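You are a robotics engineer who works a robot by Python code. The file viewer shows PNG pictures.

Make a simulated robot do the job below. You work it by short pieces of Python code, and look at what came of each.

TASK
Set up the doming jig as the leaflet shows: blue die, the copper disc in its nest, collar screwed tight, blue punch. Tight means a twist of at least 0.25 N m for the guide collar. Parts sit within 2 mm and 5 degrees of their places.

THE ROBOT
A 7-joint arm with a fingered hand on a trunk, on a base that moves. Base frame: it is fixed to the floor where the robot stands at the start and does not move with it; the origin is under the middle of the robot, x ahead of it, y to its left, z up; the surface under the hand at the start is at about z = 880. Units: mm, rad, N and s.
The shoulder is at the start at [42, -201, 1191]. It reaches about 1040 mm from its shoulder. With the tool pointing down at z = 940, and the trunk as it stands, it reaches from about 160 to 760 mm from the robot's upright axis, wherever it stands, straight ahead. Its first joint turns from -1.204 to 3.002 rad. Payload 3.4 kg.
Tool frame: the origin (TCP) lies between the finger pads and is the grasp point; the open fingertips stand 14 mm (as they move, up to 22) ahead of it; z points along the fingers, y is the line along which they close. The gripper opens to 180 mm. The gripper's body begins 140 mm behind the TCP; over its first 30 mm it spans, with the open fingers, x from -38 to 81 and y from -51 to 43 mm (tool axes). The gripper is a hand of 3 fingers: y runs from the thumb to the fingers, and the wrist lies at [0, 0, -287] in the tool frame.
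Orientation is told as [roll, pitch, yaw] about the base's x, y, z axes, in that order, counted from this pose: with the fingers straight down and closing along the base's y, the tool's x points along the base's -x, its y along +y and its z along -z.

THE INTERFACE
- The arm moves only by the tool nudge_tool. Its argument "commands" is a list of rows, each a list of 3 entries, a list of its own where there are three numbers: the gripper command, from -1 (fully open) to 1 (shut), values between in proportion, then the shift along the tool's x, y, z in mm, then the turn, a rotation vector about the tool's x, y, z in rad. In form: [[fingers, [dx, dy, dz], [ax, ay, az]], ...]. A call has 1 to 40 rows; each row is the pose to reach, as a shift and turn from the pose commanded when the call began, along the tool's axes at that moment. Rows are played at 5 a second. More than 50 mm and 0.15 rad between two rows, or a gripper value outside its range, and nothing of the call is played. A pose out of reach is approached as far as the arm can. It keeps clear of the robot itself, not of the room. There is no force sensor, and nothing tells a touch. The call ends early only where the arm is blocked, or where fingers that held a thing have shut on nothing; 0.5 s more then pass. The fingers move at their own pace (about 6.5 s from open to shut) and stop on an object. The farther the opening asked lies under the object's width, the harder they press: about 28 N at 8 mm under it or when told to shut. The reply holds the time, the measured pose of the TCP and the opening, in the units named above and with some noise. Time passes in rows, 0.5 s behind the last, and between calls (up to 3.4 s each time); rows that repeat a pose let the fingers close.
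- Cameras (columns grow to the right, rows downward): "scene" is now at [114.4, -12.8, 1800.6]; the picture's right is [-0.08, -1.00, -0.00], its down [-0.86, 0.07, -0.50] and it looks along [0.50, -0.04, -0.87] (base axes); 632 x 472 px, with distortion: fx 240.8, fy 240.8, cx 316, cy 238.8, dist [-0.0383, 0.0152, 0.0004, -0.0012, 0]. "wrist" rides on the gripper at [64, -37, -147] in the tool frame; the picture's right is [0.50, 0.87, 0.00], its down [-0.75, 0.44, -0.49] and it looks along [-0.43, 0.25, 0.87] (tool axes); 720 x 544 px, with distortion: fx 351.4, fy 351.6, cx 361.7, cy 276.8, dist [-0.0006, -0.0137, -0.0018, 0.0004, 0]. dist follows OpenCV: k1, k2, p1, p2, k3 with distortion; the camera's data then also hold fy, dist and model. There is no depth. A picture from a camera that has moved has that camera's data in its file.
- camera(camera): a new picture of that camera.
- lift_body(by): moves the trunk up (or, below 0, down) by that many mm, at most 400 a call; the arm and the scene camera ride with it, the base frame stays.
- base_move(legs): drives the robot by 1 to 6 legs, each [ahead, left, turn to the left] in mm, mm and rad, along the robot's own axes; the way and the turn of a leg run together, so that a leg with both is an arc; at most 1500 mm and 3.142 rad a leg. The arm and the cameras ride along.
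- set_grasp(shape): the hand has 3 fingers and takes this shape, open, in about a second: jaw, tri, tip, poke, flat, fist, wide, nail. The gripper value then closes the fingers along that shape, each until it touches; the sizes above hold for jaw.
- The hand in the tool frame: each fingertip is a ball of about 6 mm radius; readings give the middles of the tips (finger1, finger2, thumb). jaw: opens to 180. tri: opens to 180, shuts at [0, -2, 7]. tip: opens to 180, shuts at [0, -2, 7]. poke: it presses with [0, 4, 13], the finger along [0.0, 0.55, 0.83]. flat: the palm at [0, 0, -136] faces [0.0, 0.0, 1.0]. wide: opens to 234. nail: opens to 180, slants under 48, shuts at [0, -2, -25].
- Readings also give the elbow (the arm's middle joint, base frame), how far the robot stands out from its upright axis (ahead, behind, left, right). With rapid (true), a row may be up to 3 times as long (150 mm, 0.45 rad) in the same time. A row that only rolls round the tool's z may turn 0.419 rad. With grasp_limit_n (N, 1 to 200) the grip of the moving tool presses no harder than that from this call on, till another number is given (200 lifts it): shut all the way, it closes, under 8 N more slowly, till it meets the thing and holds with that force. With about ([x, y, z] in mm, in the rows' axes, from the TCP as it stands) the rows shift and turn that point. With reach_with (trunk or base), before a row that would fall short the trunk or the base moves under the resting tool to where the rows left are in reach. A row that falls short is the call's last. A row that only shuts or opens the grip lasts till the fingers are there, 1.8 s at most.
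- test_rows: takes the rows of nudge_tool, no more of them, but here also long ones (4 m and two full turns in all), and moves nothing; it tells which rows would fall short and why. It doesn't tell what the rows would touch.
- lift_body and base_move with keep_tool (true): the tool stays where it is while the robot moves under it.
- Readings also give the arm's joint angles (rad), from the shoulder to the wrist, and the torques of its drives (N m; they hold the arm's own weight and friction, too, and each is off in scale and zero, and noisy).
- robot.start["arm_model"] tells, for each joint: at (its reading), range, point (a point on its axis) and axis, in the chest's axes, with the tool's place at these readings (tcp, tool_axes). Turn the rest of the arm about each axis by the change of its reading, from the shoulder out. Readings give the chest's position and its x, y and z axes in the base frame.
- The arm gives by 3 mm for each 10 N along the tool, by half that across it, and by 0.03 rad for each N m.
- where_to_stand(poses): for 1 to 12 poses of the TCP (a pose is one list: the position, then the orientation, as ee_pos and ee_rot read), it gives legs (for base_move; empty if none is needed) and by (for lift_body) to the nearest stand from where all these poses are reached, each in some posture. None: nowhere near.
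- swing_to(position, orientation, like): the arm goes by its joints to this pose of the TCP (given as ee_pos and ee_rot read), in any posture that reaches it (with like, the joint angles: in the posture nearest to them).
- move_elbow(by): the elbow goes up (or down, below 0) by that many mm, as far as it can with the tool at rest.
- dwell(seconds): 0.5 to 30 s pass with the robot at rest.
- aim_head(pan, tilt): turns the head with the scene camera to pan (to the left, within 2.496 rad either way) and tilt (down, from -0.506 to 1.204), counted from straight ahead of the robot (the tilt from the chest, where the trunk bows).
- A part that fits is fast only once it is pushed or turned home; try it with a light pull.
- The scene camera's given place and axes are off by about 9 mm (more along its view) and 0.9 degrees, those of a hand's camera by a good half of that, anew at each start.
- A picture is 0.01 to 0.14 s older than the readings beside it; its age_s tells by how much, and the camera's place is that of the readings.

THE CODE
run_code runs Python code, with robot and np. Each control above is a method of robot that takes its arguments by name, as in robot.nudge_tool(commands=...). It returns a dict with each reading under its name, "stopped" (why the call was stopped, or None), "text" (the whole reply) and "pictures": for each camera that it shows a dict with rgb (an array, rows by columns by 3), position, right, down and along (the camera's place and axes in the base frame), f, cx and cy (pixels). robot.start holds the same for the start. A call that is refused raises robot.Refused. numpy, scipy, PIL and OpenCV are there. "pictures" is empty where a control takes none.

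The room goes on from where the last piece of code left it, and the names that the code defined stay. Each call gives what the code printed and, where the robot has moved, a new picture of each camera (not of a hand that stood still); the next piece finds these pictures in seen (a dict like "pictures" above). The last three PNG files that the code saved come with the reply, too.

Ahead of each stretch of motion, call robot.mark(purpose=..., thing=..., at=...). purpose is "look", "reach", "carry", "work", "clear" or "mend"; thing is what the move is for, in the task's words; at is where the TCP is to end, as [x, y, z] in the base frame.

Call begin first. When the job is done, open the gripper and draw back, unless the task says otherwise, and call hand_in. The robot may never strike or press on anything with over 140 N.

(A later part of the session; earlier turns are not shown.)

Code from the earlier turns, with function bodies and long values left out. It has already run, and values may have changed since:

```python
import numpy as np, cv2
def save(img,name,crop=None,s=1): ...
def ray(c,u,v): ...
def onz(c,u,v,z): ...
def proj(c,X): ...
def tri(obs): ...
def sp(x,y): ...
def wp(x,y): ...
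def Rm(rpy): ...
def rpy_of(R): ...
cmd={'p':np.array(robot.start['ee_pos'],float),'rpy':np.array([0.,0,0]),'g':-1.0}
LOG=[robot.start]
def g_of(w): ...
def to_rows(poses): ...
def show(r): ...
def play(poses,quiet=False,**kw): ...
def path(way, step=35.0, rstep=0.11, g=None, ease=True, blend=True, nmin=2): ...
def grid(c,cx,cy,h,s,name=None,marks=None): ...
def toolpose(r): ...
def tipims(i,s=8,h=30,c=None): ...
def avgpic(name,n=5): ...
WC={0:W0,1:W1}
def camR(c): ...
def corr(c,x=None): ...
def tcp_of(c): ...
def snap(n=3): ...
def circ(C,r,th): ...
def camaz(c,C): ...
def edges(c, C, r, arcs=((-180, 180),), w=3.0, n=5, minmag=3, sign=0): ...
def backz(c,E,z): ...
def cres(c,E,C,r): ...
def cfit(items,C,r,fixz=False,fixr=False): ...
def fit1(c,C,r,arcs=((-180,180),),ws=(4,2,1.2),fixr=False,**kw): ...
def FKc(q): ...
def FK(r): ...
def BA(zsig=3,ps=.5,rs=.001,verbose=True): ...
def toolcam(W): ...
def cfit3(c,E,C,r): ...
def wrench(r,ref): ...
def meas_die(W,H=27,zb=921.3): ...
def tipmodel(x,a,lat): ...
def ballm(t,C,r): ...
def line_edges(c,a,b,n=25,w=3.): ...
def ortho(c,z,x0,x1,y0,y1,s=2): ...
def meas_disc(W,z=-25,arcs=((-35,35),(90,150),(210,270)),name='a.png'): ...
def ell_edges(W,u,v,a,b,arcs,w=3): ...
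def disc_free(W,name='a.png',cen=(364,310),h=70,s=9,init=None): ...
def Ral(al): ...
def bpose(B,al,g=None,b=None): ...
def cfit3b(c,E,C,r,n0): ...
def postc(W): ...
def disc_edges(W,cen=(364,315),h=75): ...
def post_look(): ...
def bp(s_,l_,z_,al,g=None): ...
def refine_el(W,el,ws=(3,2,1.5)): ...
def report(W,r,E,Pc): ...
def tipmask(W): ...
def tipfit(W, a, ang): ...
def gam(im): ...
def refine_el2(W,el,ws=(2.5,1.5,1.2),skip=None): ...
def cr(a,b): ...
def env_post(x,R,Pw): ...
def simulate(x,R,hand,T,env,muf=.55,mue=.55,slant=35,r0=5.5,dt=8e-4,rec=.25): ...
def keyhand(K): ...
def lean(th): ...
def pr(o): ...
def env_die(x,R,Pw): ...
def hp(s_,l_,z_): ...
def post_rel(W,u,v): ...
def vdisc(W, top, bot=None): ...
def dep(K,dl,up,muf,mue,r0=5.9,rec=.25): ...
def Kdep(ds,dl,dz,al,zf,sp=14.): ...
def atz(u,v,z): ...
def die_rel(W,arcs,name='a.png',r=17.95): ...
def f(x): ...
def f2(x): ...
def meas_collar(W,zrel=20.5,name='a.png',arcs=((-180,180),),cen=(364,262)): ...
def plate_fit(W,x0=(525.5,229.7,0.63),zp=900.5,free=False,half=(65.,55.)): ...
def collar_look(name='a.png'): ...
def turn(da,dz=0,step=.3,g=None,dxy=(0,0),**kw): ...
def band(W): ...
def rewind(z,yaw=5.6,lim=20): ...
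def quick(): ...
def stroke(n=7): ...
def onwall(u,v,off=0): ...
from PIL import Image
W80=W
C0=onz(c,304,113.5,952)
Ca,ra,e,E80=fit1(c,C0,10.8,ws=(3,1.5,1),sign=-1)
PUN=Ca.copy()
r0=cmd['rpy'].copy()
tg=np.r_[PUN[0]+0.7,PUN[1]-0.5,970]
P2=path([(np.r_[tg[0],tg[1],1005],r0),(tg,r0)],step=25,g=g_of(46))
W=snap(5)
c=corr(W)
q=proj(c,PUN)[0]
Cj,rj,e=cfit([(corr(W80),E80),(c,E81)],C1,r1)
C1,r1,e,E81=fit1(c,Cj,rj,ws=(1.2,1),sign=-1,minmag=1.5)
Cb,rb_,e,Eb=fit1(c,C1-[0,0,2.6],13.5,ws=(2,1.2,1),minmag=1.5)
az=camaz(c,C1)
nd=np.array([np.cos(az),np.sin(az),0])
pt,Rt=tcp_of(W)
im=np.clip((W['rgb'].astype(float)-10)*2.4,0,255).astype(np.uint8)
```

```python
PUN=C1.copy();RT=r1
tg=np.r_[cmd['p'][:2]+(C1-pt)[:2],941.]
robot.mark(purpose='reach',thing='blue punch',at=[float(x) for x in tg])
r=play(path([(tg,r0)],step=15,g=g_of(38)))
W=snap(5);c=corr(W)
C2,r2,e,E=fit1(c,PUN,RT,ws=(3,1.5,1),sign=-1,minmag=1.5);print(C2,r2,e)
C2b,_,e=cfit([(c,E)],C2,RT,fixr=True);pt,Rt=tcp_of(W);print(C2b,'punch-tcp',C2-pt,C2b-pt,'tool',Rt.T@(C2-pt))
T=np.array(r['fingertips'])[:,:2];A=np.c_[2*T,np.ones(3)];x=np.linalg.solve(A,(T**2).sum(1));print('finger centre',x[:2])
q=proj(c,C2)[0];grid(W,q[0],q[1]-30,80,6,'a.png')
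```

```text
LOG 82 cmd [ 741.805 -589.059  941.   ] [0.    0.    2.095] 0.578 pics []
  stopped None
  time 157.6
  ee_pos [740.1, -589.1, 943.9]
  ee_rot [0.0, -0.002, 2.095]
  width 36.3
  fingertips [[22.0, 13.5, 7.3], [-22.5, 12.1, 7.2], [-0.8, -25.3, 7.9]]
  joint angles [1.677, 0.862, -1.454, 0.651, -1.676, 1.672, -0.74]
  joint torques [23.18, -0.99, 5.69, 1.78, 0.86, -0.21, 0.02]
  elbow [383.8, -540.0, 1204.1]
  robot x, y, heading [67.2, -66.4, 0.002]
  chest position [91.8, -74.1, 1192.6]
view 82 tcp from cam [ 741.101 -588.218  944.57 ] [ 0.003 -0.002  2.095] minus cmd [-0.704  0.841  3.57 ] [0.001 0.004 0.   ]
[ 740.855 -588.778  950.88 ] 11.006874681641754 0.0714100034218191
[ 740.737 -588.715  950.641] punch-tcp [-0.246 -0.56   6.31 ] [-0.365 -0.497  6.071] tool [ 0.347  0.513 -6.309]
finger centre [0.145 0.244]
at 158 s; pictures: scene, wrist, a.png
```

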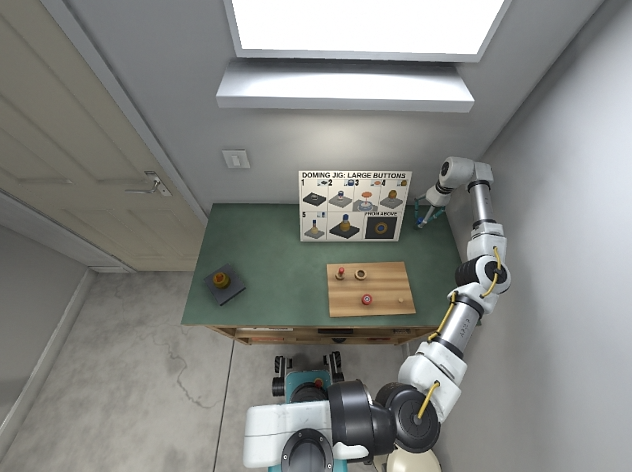

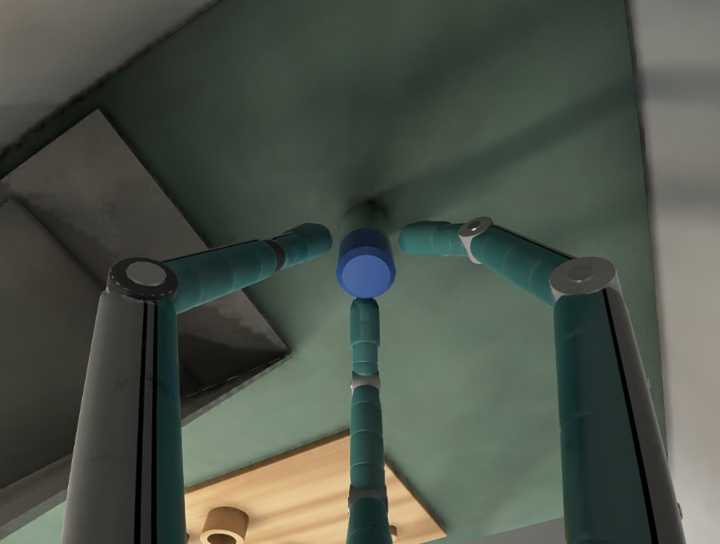

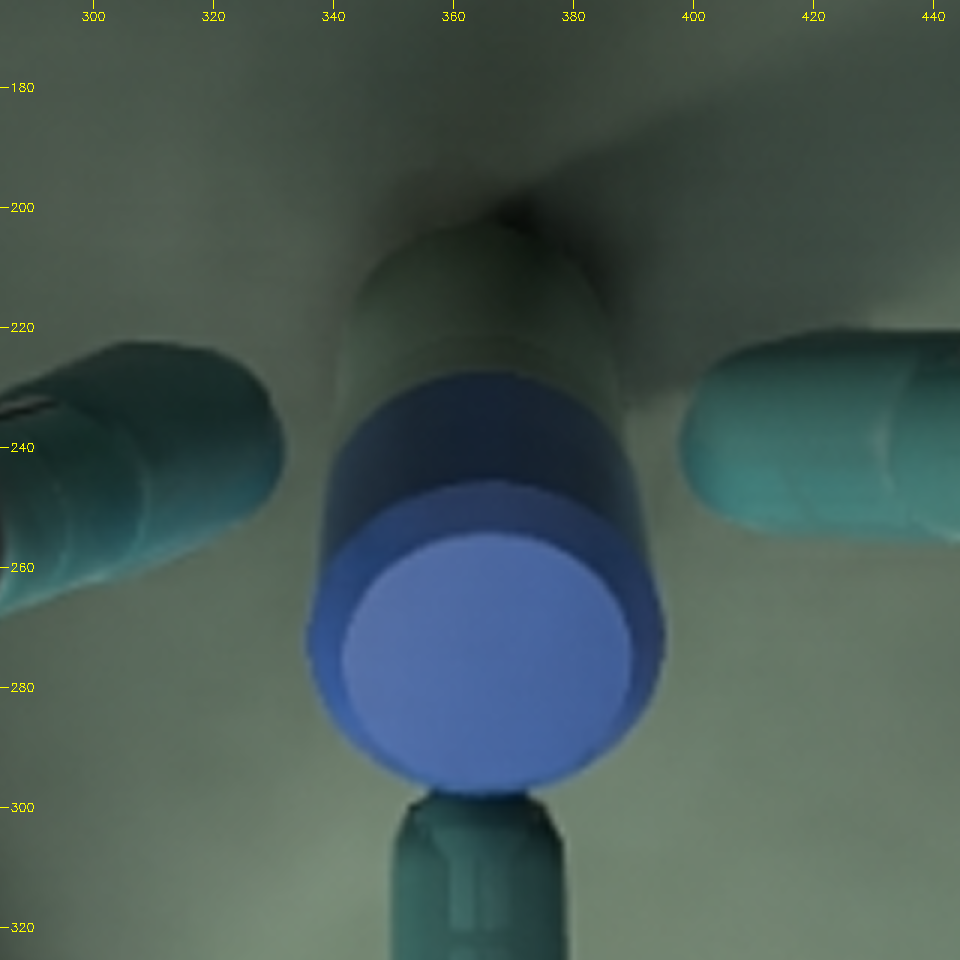

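```python
W82=W;C82=C2.copy()
robot.mark(purpose='reach',thing='blue punch',at=[float(x) for x in tg])
r=play([(tg,r0,1.0)]*2,grasp_limit_n=16)
W=snap(5);W83=W;c=corr(W)
def toolcam(W):
    # the calibrated camera in a frame that rides with the tool (origin TCP, z up, yaw as commanded)
    c=corr(W);pt,Rt=tcp_of(W);M=Rm(cmd['rpy'])@Rt.T;d=dict(c)
    d['position']=M@(c['position']-pt)
    for k in('right','down','along'): d[k]=M@c[k]
    return d
def meas_punch(W,C0=(0,0,6.3),pr=True):
    c=toolcam(W);C0=np.array(C0,float)
    Ct,rt,e,E=fit1(c,C0,RT,ws=(4,1.5,1),sign=-1,minmag=1.5)
    Cz,_,e=cfit([(c,E)],Ct,RT,fixr=True)
    Cm,rm,em,Em=fit1(c,Ct-[0,0,26.5],13.75,arcs=((-70,70),),ws=(3,1.5,1),fixr=True,minmag=1.5)
    Cl,rl,el,El=fit1(c,Cm-[0,0,38],13.3,arcs=((-70,70),),ws=(2.5,1.2,1),fixr=True,minmag=1.)
    if pr: print('top',Ct,round(rt,2),'free z',Cz,'\n mid',Cm,round(em,2),len(Em),'low',Cl,round(el,2),len(El))
    return Ct,Cm,Cl,np.vstack([E,Em,El])
m82=meas_punch(W82);m83=meas_punch(W83)
br=lambda W,k=2.2:np.clip((W['rgb'].astype(float)-10)*k,0,255).astype(np.uint8)
Image.fromarray(np.hstack([grid(br(W82),365,245,60,6,marks=m82[3]),grid(br(W83),365,245,60,6,marks=m83[3])])).save('a.png')
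```

```text
LOG 83 cmd [ 741.805 -589.059  941.   ] [0.    0.    2.095] 1.0 pics []
  stopped None
  time 158.8
  ee_pos [740.3, -588.4, 944.5]
  ee_rot [0.0, -0.002, 2.095]
  width 23.2
  fingertips [[16.2, 9.1, 6.7], [-14.7, 9.6, 7.0], [0.3, -16.1, 6.6]]
  joint angles [1.676, 0.864, -1.454, 0.653, -1.676, 1.67, -0.738]
  joint torques [23.25, -1.46, 6.31, 1.34, 0.92, -0.32, -0.02]
  elbow [383.5, -540.2, 1204.9]
  robot x, y, heading [67.2, -66.4, 0.002]
  chest position [91.9, -74.1, 1192.6]
view 83 tcp from cam [ 740.298 -588.342  944.641] [ 0.003 -0.003  2.093] minus cmd [-1.507  0.718  3.641] [ 0.001  0.005 -0.002]
top [-0.269 -0.551  6.3  ] 11.0 free z [-0.453 -0.452  5.926] 
 mid [ -0.649  -0.293 -20.2  ] 0.09 28 low [  0.619  -0.787 -58.2  ] 0.18 25
top [-1.363 -1.118  6.3  ] 11.07 free z [-1.066 -1.273  6.893] 
 mid [ -1.33   -0.719 -20.2  ] 0.15 26 low [ -1.161  -1.045 -58.2  ] 0.31 16
at 159 s; pictures: scene, wrist, a.png
```

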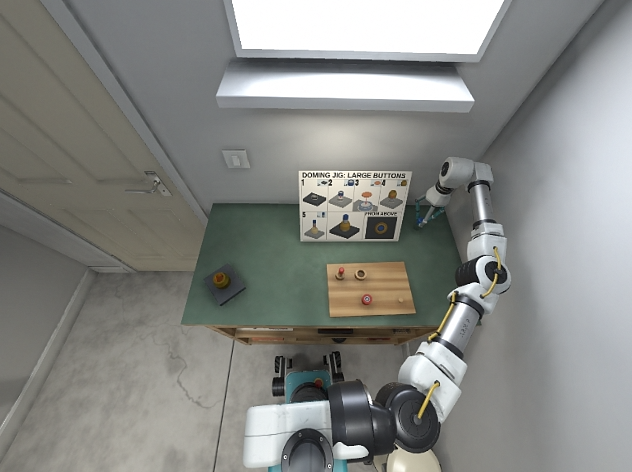

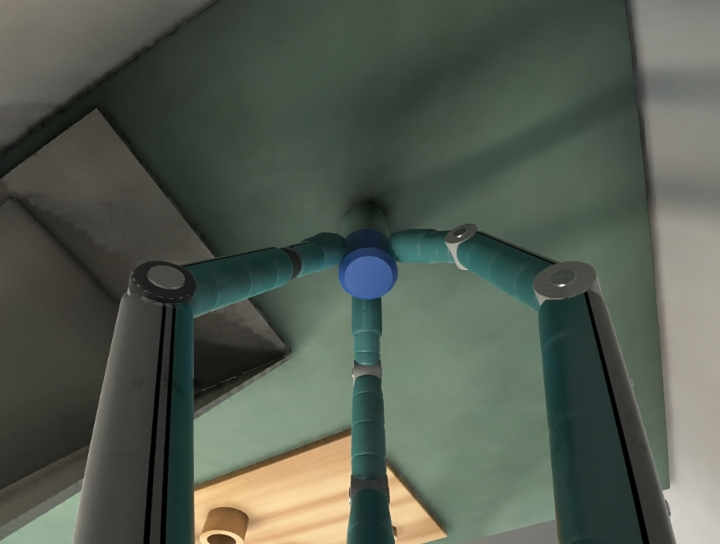

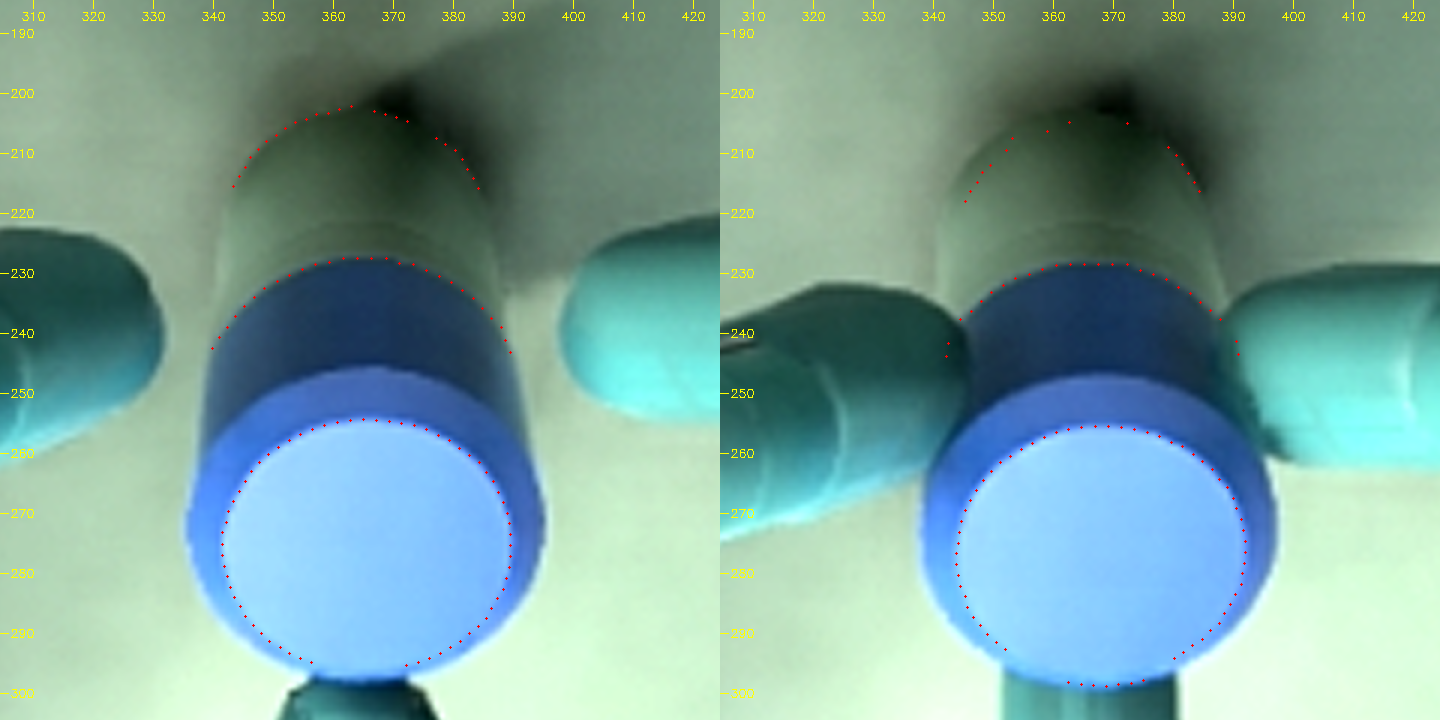

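```python
hov=np.array([526.9,228.6,1031.])
P3=path([(tg+[0,0,35],r0),((705,-585,1040),r0),((640,-450,1062),r0),((610,-130,1064),r0),((hov[0],hov[1],1062),r0),(hov,r0)],step=36)
print(len(P3),[tuple(np.round(p[0]).astype(int).tolist()) for p in P3])
t=robot.test_rows(commands=to_rows(P3))['text'];print(t)
if t.startswith('every row'):
    robot.mark(purpose='carry',thing='blue punch',at=[float(x) for x in hov])
    r=play(P3)
    W=snap(5);W84=W;m84=meas_punch(W)
    grid(br(W,1.6),365,230,80,6,'a.png')
```

```text
29 [(742, -589, 953), (739, -589, 976), (724, -587, 1008), (704, -573, 1032), (687, -545, 1045), (671, -514, 1052), (658, -482, 1056), (649, -448, 1058), (642, -413, 1060), (636, -379, 1062), (631, -344, 1062), (627, -309, 1063), (623, -274, 1063), (620, -239, 1063), (615, -204, 1063), (610, -169, 1063), (605, -134, 1064), (599, -99, 1063), (593, -64, 1063), (586, -30, 1063), (578, 5, 1063), (571, 39, 1063), (563, 73, 1063), (555, 108, 1062), (547, 142, 1061), (539, 176, 1059), (531, 210, 1055), (527, 229, 1043), (527, 229, 1031)]
every row is in reach
fingertips at the last pose, as now bent (base frame): [[527.0, 211.0, 1027.0], [511.0, 238.0, 1027.0], [541.0, 238.0, 1027.0]]
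LOG 84 cmd [ 526.9  228.6 1031. ] [0.    0.    2.095] 1.0 pics []
  stopped None
  time 166.0
  ee_pos [527.8, 231.3, 1033.3]
  ee_rot [0.0, -0.002, 2.095]
  width 22.5
  fingertips [[15.4, 8.2, 7.4], [-14.1, 8.9, 7.9], [-0.4, -16.8, 7.6]]
  joint angles [1.871, -0.319, -1.506, 0.935, -1.393, 1.691, 0.752]
  joint torques [23.01, 2.94, 8.18, -1.66, 1.12, -0.07, -0.15]
  elbow [452.1, -118.0, 1273.6]
  robot x, y, heading [67.3, -66.4, 0.002]
  chest position [92.5, -67.3, 1193.1]
view 84 tcp from cam [ 528.111  231.144 1034.818] [ 0.002 -0.002  2.092] minus cmd [1.211 2.544 3.818] [ 0.     0.003 -0.003]
top [-0.564 -0.742  6.3  ] 11.03 free z [-0.512 -0.77   6.404] 
 mid [ -0.769  -0.541 -20.2  ] 0.11 25 low [  0.621  -0.813 -58.2  ] 0.19 26
at 166 s; pictures: scene, wrist, a.png
```

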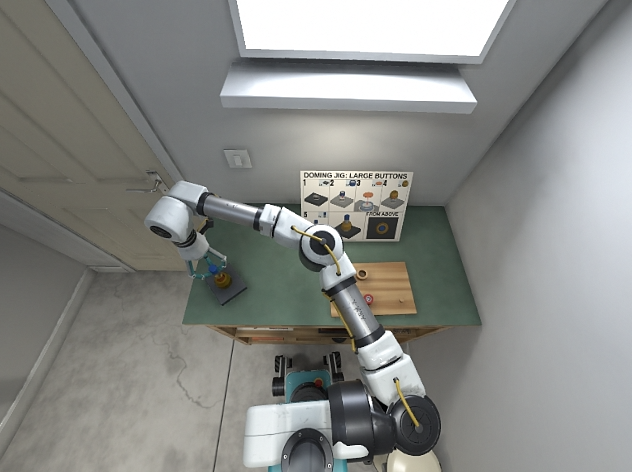

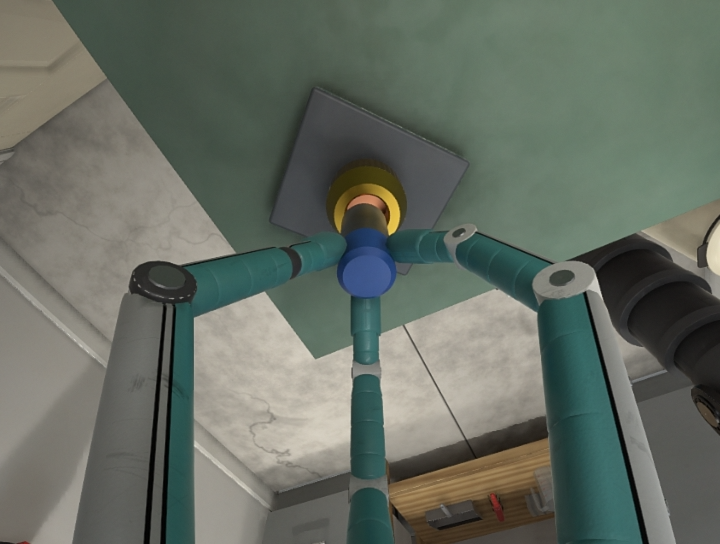

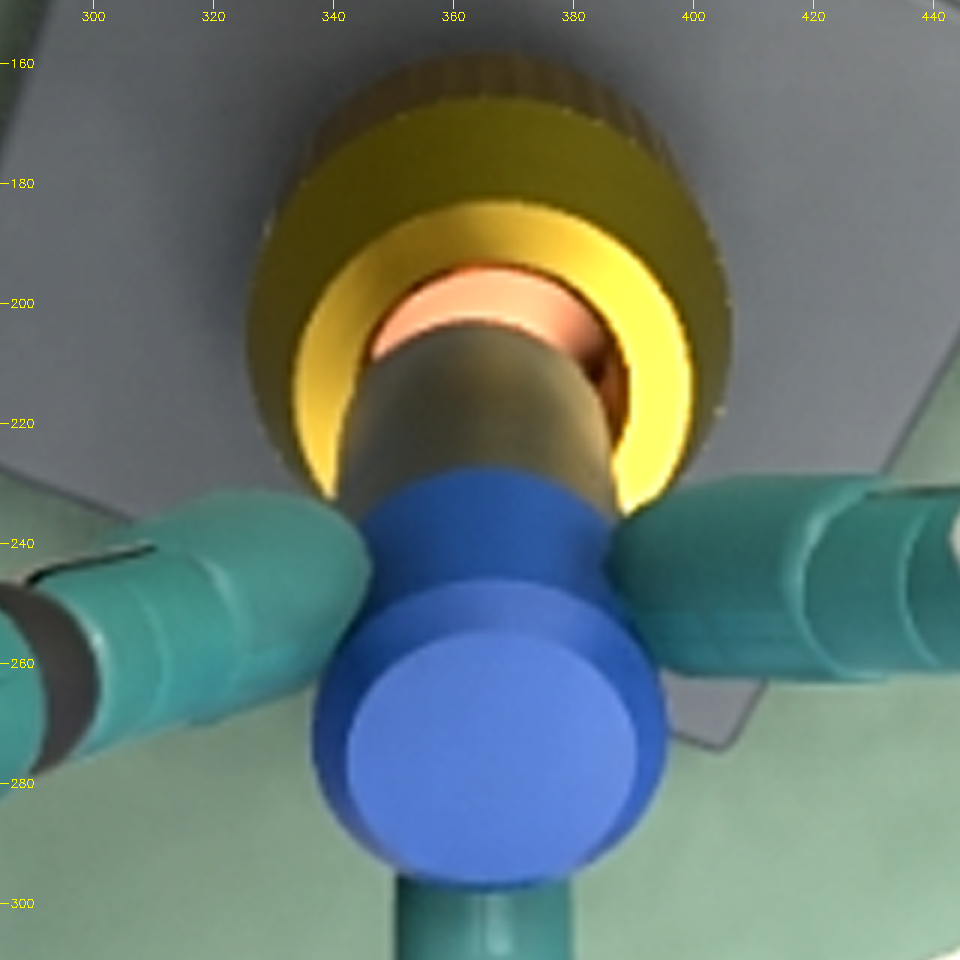

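```python
def meas_in(W,pr=True):
    c=corr(W);pt,Rt=tcp_of(W)
    C,r_,e,E=fit1(c,(525.8,229.3,956.3),21.9,arcs=((-115,115),),ws=(4,2,1))
    Cz,_,ez_=cfit([(c,E)],C,RC,fixr=True)
    Ci,ri,ei,Ei=fit1(c,C,15.4,arcs=((-80,80),),ws=(1.5,1),sign=1)
    print('collar outer',C,round(r_,2),round(e,2),'free z',Cz,'\n inner',Ci,round(ri,2),round(ei,2))
    print(' plate',plate_fit(W))
    print(' tcp',pt,'collar-tcp',C-pt,Cz-pt)
    return C,Cz,pt,np.vstack([E,Ei])
c=corr(WC[78]);Cc,RC,e,E=fit1(c,(525,229.5,956.3),21.9);print(Cc,RC,e)
RC=21.9
C,Cz,pt,E=meas_in(W84)
# shaft radius from its silhouette
c=toolcam(W84)
for z in(-58.2,-56,-54):
    print(z,fit1(c,(0,-.7,z),13.3,arcs=((-85,85),),ws=(2,1.2,1),minmag=1.)[:3])
grid(br(W84,1.4),365,210,45,10,'a.png',marks=E)
```

```text
[525.115 229.125 956.3  ] 22.150341281227888 0.10683558860954454
collar outer [525.346 229.711 956.3  ] 22.06 0.09 free z [525.866 229.447 957.926] 
 inner [526.213 229.447 956.3  ] 15.18 0.13
 plate (array([525.252, 229.875,   0.628,  64.987,  55.189]), array([26,  4, 14, 18]), 0.17)
 tcp [ 528.111  231.144 1034.818] collar-tcp [ -2.765  -1.433 -78.518] [ -2.245  -1.698 -76.892]
-58.2 (array([  0.154,  -0.403, -58.2  ]), 13.822640861517211, 0.10245455936018605)
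-56 (array([  0.882,  -0.801, -56.   ]), 13.679779778506784, 0.10464300204109706)
-54 (array([  1.553,  -1.159, -54.   ]), 13.547655729674032, 0.10142514076495909)
at 166 s; pictures: a.png
```

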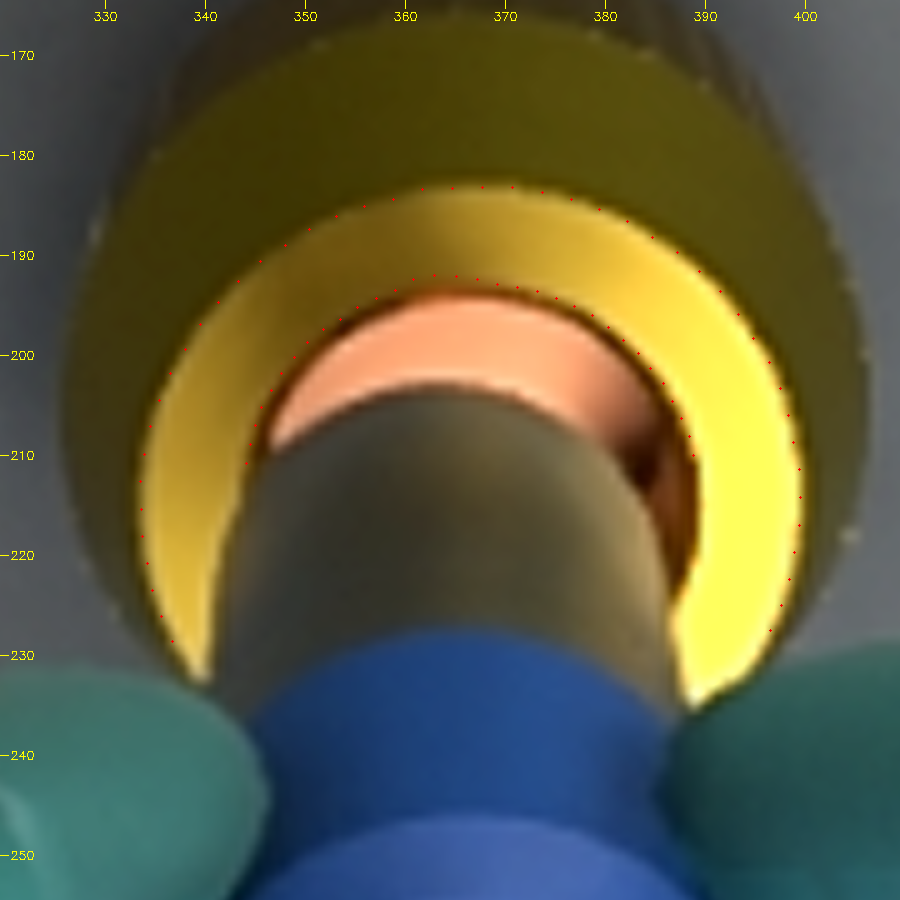

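```python
p1=cmd['p']+[-2.4,-0.85,-12]
robot.mark(purpose='carry',thing='blue punch',at=[float(x) for x in p1])
r=play([(cmd['p']+[-1.8,-.6,-6],r0,1.0),(p1,r0,1.0)]);rref=r
W=snap(5);W85=W;m85=meas_punch(W);C,Cz,pt,E=meas_in(W)
print(wrench(r,LOG[84]))
grid(br(W,1.4),365,215,45,10,'a.png')
```

```text
LOG 85 cmd [ 524.5   227.75 1019.  ] [0.    0.    2.095] 1.0 pics []
  stopped None
  time 167.0
  ee_pos [523.9, 229.9, 1021.9]
  ee_rot [0.004, 0.0, 2.095]
  width 22.4
  fingertips [[16.1, 7.5, 6.7], [-13.5, 9.2, 6.7], [-0.4, -16.8, 7.6]]
  joint angles [1.855, -0.312, -1.517, 0.965, -1.4, 1.676, 0.77]
  joint torques [22.18, 3.15, 8.3, -1.01, 0.98, -0.31, -0.01]
  elbow [457.5, -118.4, 1269.6]
  robot x, y, heading [67.3, -66.4, 0.002]
  chest position [92.5, -67.4, 1193.1]
view 85 tcp from cam [ 525.523  229.588 1021.499] [0.003 0.    2.095] minus cmd [1.023 1.838 2.499] [-0.002  0.002 -0.   ]
top [-0.079 -0.941  6.3  ] 11.08 free z [ 0.279 -1.132  7.029] 
 mid [ -0.436  -0.501 -20.2  ] 0.05 25 low [  0.407  -0.785 -58.2  ] 0.19 26
collar outer [526.561 228.848 956.3  ] 21.92 0.09 free z [526.615 228.818 956.47 ] 
 inner [526.847 228.769 956.3  ] 15.31 0.07
 plate (array([526.524, 228.9  ,   0.63 ,  64.727,  55.052]), array([26,  4, 14, 20]), 0.16)
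 tcp [ 525.523  229.588 1021.499] collar-tcp [  1.038  -0.741 -65.199] [  1.093  -0.77  -65.029]
[-0.098 -0.807  1.253  0.111]
at 167 s; pictures: scene, wrist, a.png
```

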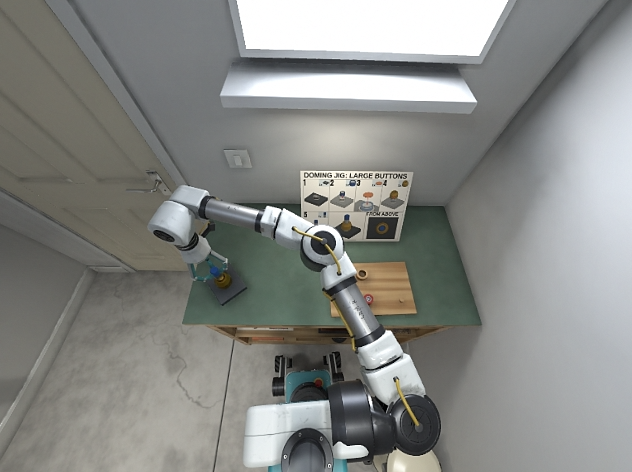

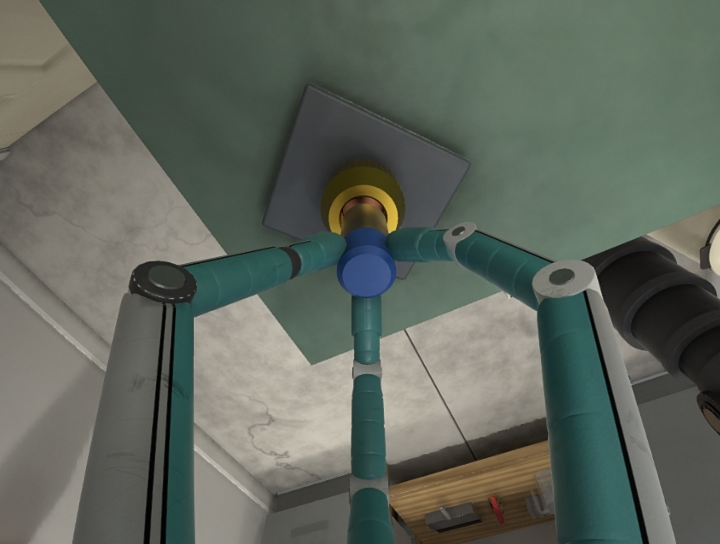

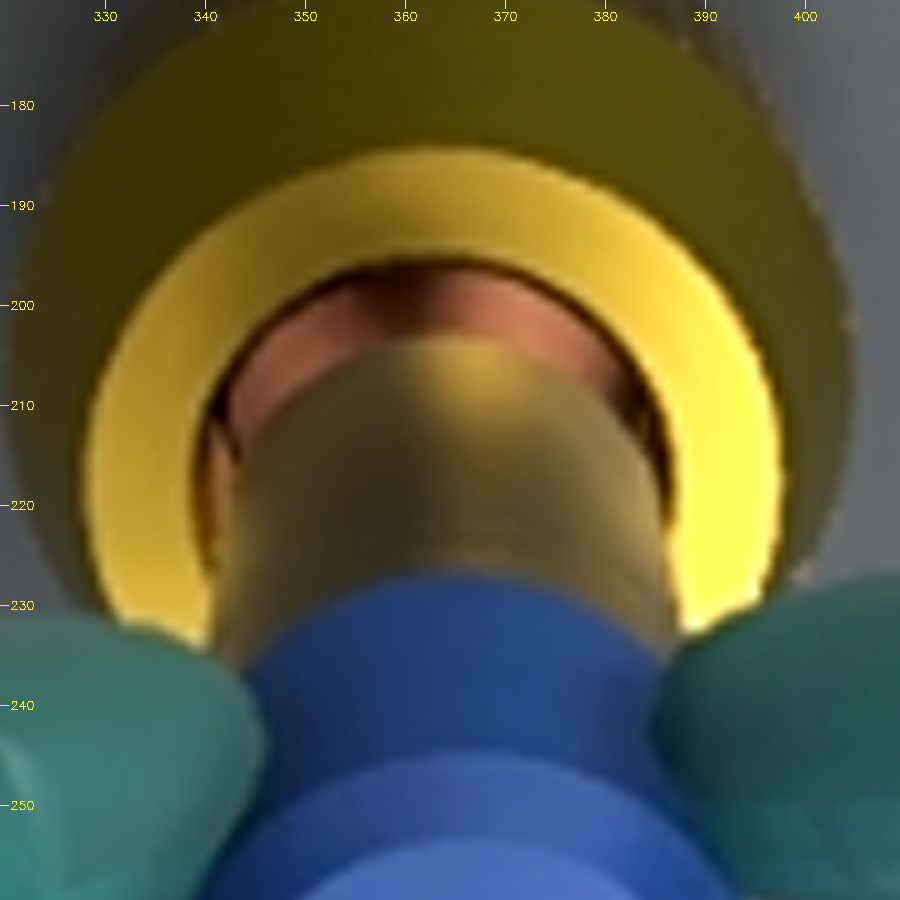

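```python
pb=cmd['p'].copy();dxy=np.array([1.2,-0.2,0])
robot.mark(purpose='carry',thing='blue punch',at=[float(x) for x in pb+dxy-[0,0,14]])
r=play([(pb+dxy-[0,0,d],r0,1.0) for d in(3,6,9,11.5,14)])
W=snap(5);W86=W;m86=meas_punch(W);C,Cz,pt,E=meas_in(W)
print(wrench(r,rref))
grid(br(W,1.4),365,215,45,10,'a.png')
```

```text
LOG 86 cmd [ 525.7   227.55 1005.  ] [0.    0.    2.095] 1.0 pics []
  stopped None
  time 168.3
  ee_pos [527.5, 229.0, 1009.3]
  ee_rot [0.004, -0.002, 2.095]
  width 22.8
  fingertips [[15.6, 7.7, 6.6], [-13.9, 7.9, 5.4], [-0.4, -16.8, 7.6]]
  joint angles [1.834, -0.305, -1.529, 0.976, -1.41, 1.658, 0.77]
  joint torques [23.23, 1.92, 8.31, -1.09, 0.74, -0.05, -0.01]
  elbow [457.0, -117.9, 1261.1]
  robot x, y, heading [67.2, -66.4, 0.002]
  chest position [92.5, -67.2, 1193.1]
view 86 tcp from cam [ 525.698  228.05  1009.264] [ 0.003 -0.004  2.092] minus cmd [-0.002  0.5    4.264] [ 0.002  0.005 -0.003]
top [ 0.224 -0.527  6.3  ] 11.16 free z [ 1.037 -0.968  7.965] 
 mid [ -0.498  -0.11  -20.2  ] 0.06 22 low [ -0.559  -0.106 -58.2  ] 0.19 21
collar outer [524.287 228.533 956.3  ] 21.95 0.09 free z [524.459 228.439 956.784] 
 inner [524.451 228.444 956.3  ] 15.36 0.09
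 plate (array([523.963, 228.827,   0.626,  65.   ,  55.   ]), array([26,  0, 16, 19]), 0.15)
 tcp [ 525.698  228.05  1009.264] collar-tcp [ -1.41    0.483 -52.964] [ -1.238   0.389 -52.48 ]
[-0.333  0.8   -0.532 -0.035]
at 168 s; pictures: scene, wrist, a.png
```

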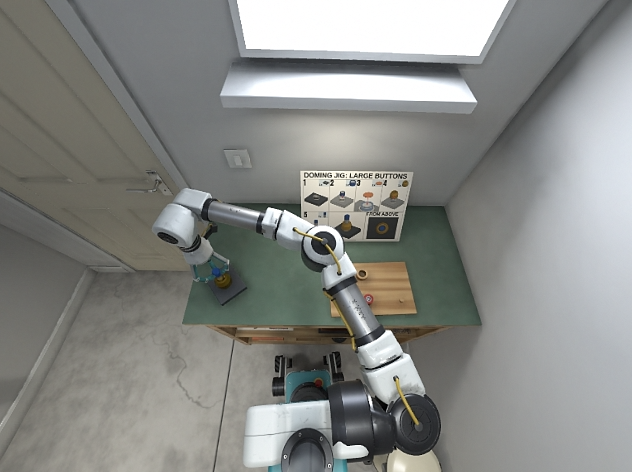

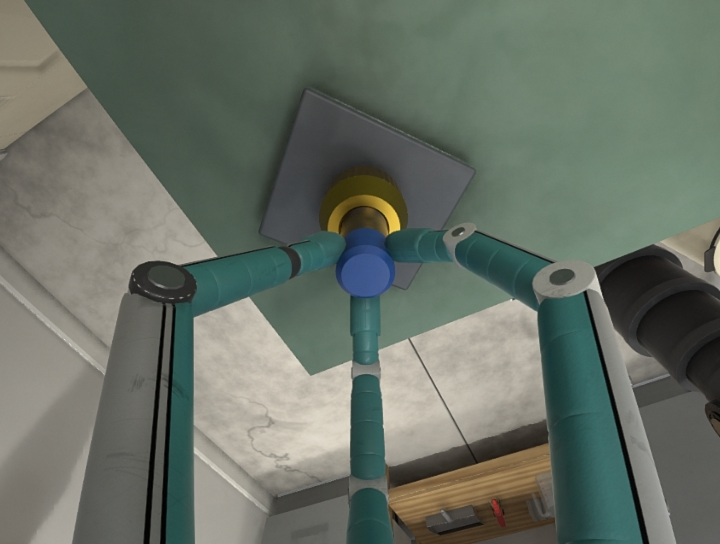

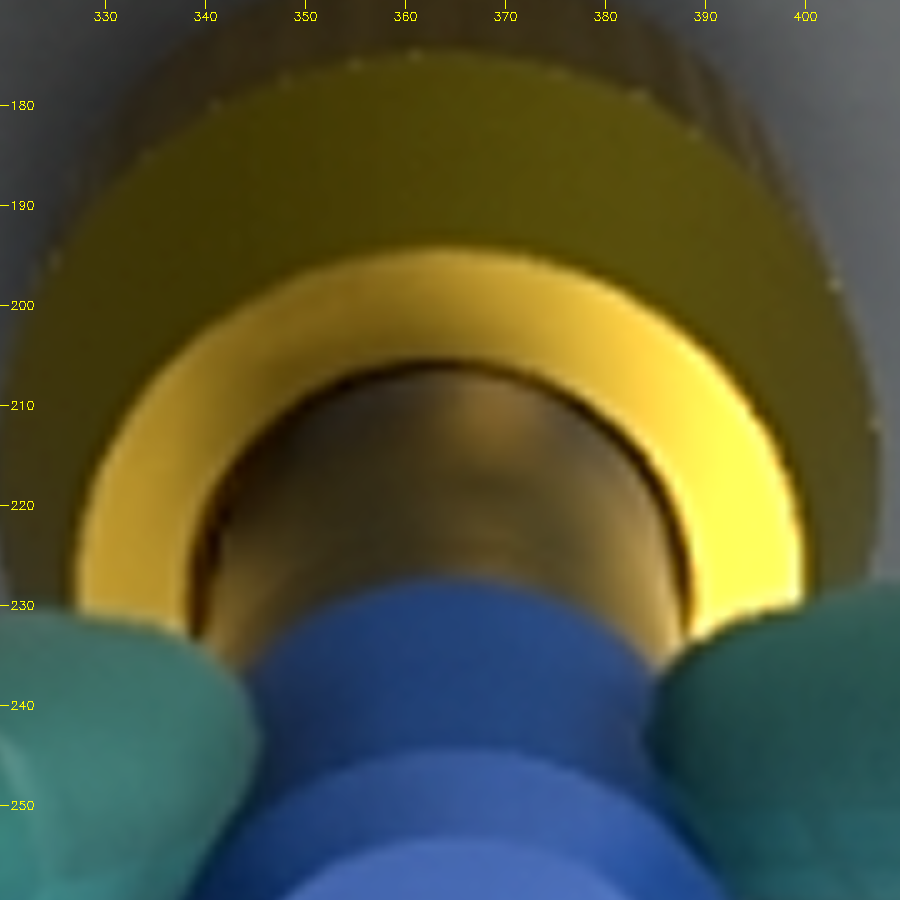

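```python
pb=cmd['p'].copy();dxy=np.array([-0.6,0.5,0]);r86=r
robot.mark(purpose='carry',thing='blue punch',at=[float(x) for x in pb+dxy-[0,0,10.5]])
r=play([(pb+dxy-[0,0,d],r0,1.0) for d in(3,6,8,9.5,10.5)])
W=snap(5);W87=W;m87=meas_punch(W);C,Cz,pt,E=meas_in(W)
print(wrench(r,rref),wrench(r,r86))
grid(br(W,1.4),365,235,65,7,'a.png')
```

```text
LOG 87 cmd [525.1  228.05 994.5 ] [0.    0.    2.095] 1.0 pics []
  stopped None
  time 169.6
  ee_pos [524.8, 229.4, 998.7]
  ee_rot [0.004, -0.002, 2.095]
  width 22.8
  fingertips [[15.6, 7.7, 6.6], [-13.9, 7.9, 5.4], [-0.4, -16.8, 7.6]]
  joint angles [1.82, -0.307, -1.539, 0.983, -1.419, 1.646, 0.777]
  joint torques [22.49, 1.24, 7.7, -1.41, 0.93, -0.23, -0.06]
  elbow [458.3, -121.3, 1259.2]
  robot x, y, heading [67.3, -66.4, 0.002]
  chest position [92.4, -67.4, 1193.2]
view 87 tcp from cam [525.87  230.152 999.051] [ 0.001 -0.002  2.094] minus cmd [0.77  2.102 4.551] [ 0.001  0.002 -0.001]
top [ 0.144 -0.375  6.3  ] 11.12 free z [ 0.702 -0.68   7.442] 
 mid [ -0.402  -0.269 -20.2  ] 0.06 21 low [ -1.718   0.536 -58.2  ] 0.4 10
collar outer [525.685 229.813 956.3  ] 21.85 0.1 free z [525.53  229.897 955.877] 
 inner [525.649 229.86  956.3  ] 15.41 0.1
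 plate (array([525.559, 230.061,   0.628,  64.969,  55.   ]), array([26,  0, 16, 14]), 0.15)
 tcp [525.87  230.152 999.051] collar-tcp [ -0.185  -0.339 -42.751] [ -0.339  -0.255 -43.174]
[ 0.18   0.039  1.1   -0.051] [ 0.522 -0.759  1.661 -0.015]
at 170 s; pictures: scene, wrist, a.png
```

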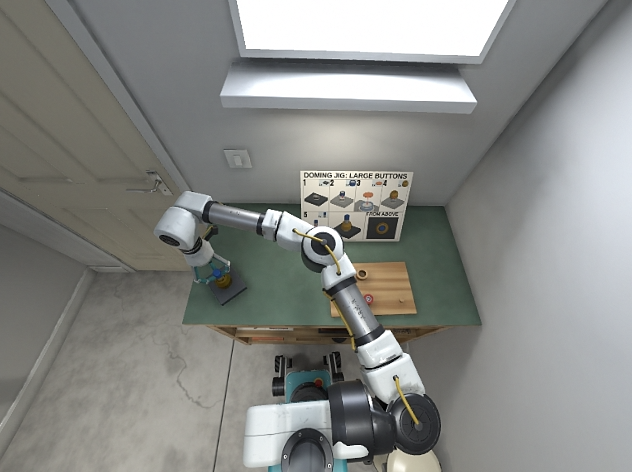

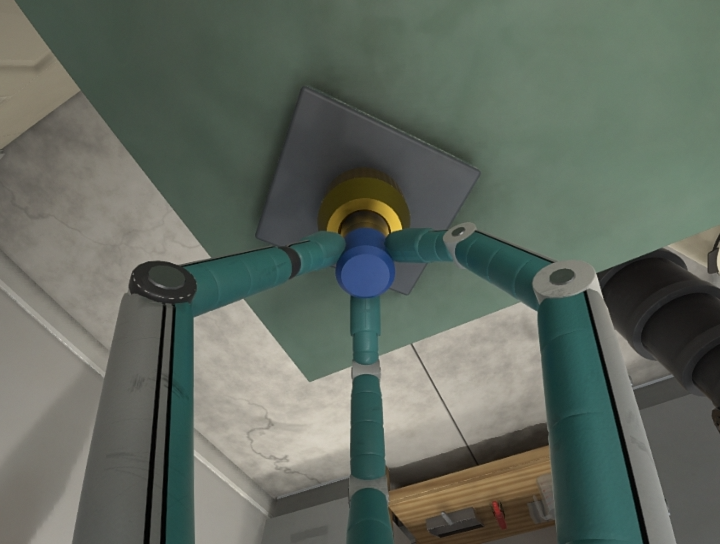

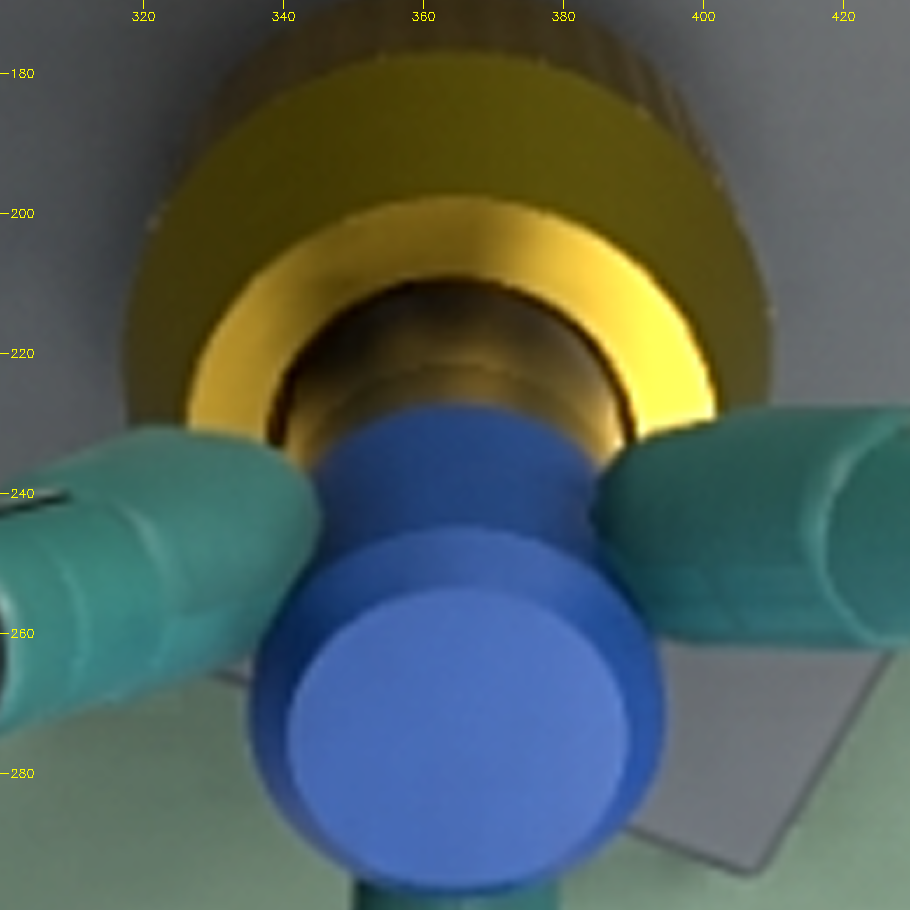

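```python
pb=cmd['p'].copy();r87=r
robot.mark(purpose='work',thing='blue punch',at=[float(x) for x in pb-[0,0,2.5]])
r=play([(pb-[0,0,d],r0,1.0) for d in(1.3,2.5)])
W=snap(5);W88=W;m88=meas_punch(W);C,Cz,pt,E=meas_in(W)
print(wrench(r,rref),wrench(r,r86),wrench(r,r87))
Image.fromarray(np.hstack([grid(br(W87,1.4),365,235,65,5),grid(br(W88,1.4),365,235,65,5)])).save('a.png')
```

```text
LOG 88 cmd [525.1  228.05 992.  ] [0.    0.    2.095] 1.0 pics []
  stopped None
  time 170.2
  ee_pos [524.7, 229.3, 998.2]
  ee_rot [0.002, -0.002, 2.095]
  width 23.0
  fingertips [[15.6, 7.7, 6.6], [-13.9, 7.9, 5.4], [-0.4, -16.8, 7.6]]
  joint angles [1.82, -0.305, -1.539, 0.983, -1.419, 1.644, 0.775]
  joint torques [20.36, 0.94, 6.19, -0.92, 0.64, -0.1, -0.14]
  elbow [459.1, -121.8, 1260.4]
  robot x, y, heading [67.3, -66.4, 0.002]
  chest position [94.2, -67.8, 1193.2]
view 88 tcp from cam [525.861 230.121 998.654] [-0.    -0.002  2.094] minus cmd [0.761 2.071 6.654] [ 0.002  0.001 -0.001]
top [-0.03  -0.222  6.3  ] 11.16 free z [ 0.773 -0.66   7.937] 
 mid [ -0.51   -0.143 -20.2  ] 0.07 22 low [ -1.224   0.309 -58.2  ] 0.27 10
collar outer [525.401 229.927 956.3  ] 22.0 0.12 free z [525.727 229.748 957.189] 
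 inner [525.582 229.831 956.3  ] 15.38 0.05
 plate (array([525.163, 230.488,   0.628,  64.957,  55.   ]), array([26,  0, 16, 16]), 0.15)
 tcp [525.861 230.121 998.654] collar-tcp [ -0.46   -0.194 -42.354] [ -0.134  -0.373 -41.465]
[ 0.361  0.455  5.692 -0.134] [ 0.7   -0.344  6.251 -0.099] [ 0.182  0.419  4.593 -0.083]
at 170 s; pictures: scene, wrist, a.png
```

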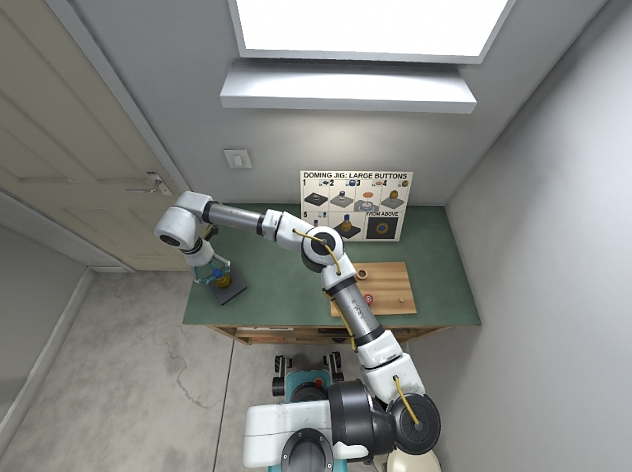

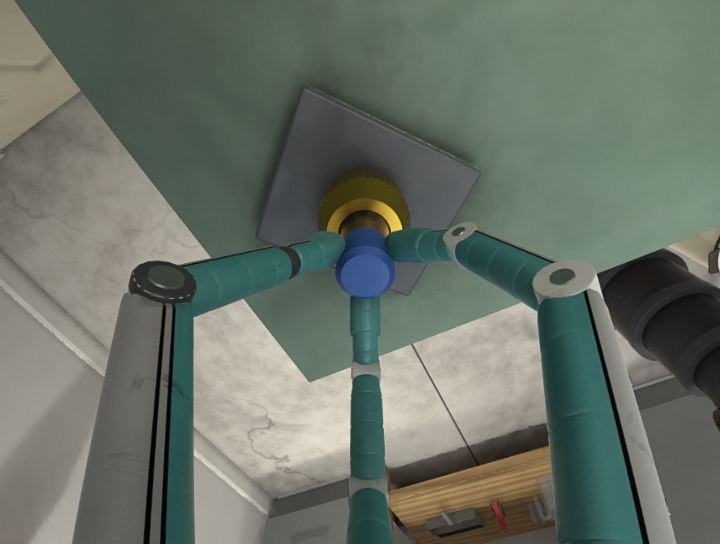

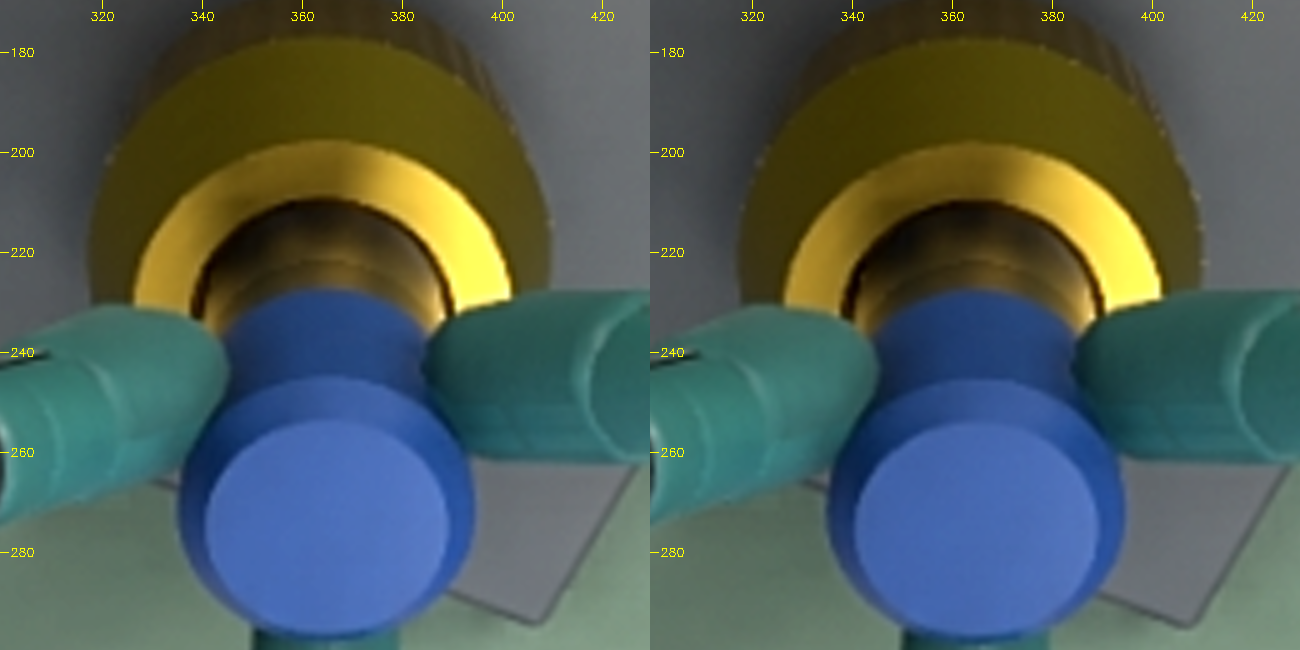

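```python
robot.mark(purpose='clear',thing='blue punch',at=[float(x) for x in cmd['p']])
r=play([(cmd['p'].copy(),r0,g_of(56))])
W=snap(5);W89=W;C,Cz,pt,E=meas_in(W)
c=corr(W);Ct,rt,e,E89=fit1(c,np.r_[C[:2],1006.3],RT,ws=(4,1.5,1),sign=-1,minmag=1.5);Ctz,_,e=cfit([(c,E89)],Ct,RT,fixr=True);print('punch top',Ct,rt,Ctz)
grid(br(W,1.4),365,235,75,6,'a.png')
```

```text
LOG 89 cmd [525.1  228.05 992.  ] [0.    0.    2.095] 0.378 pics []
  stopped None
  time 171.6
  ee_pos [526.2, 228.9, 995.4]
  ee_rot [0.004, -0.002, 2.095]
  width 56.2
  fingertips [[28.7, 16.8, 7.1], [-28.7, 17.1, 7.0], [0.0, -34.6, 6.3]]
  joint angles [1.815, -0.307, -1.543, 0.984, -1.421, 1.641, 0.777]
  joint torques [22.73, 1.63, 7.89, -0.73, 0.81, -0.17, -0.02]
  elbow [461.2, -122.6, 1253.9]
  robot x, y, heading [67.2, -66.4, 0.002]
  chest position [94.4, -67.7, 1193.1]
view 89 tcp from cam [526.423 228.974 995.17 ] [ 0.002 -0.001  2.094] minus cmd [1.323 0.924 3.17 ] [ 0.     0.003 -0.001]
collar outer [526.115 228.678 956.3  ] 21.93 0.1 free z [526.217 228.623 956.572] 
 inner [526.156 228.656 956.3  ] 15.41 0.07
 plate (array([525.733, 229.262,   0.628,  64.885,  55.042]), array([23,  6, 16, 17]), 0.16)
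 tcp [526.423 228.974 995.17 ] collar-tcp [ -0.308  -0.295 -38.87 ] [ -0.206  -0.35  -38.598]
punch top [ 526.053  227.998 1006.3  ] 10.93420214670274 [ 525.472  228.306 1005.169]
at 172 s; pictures: scene, wrist, a.png
```

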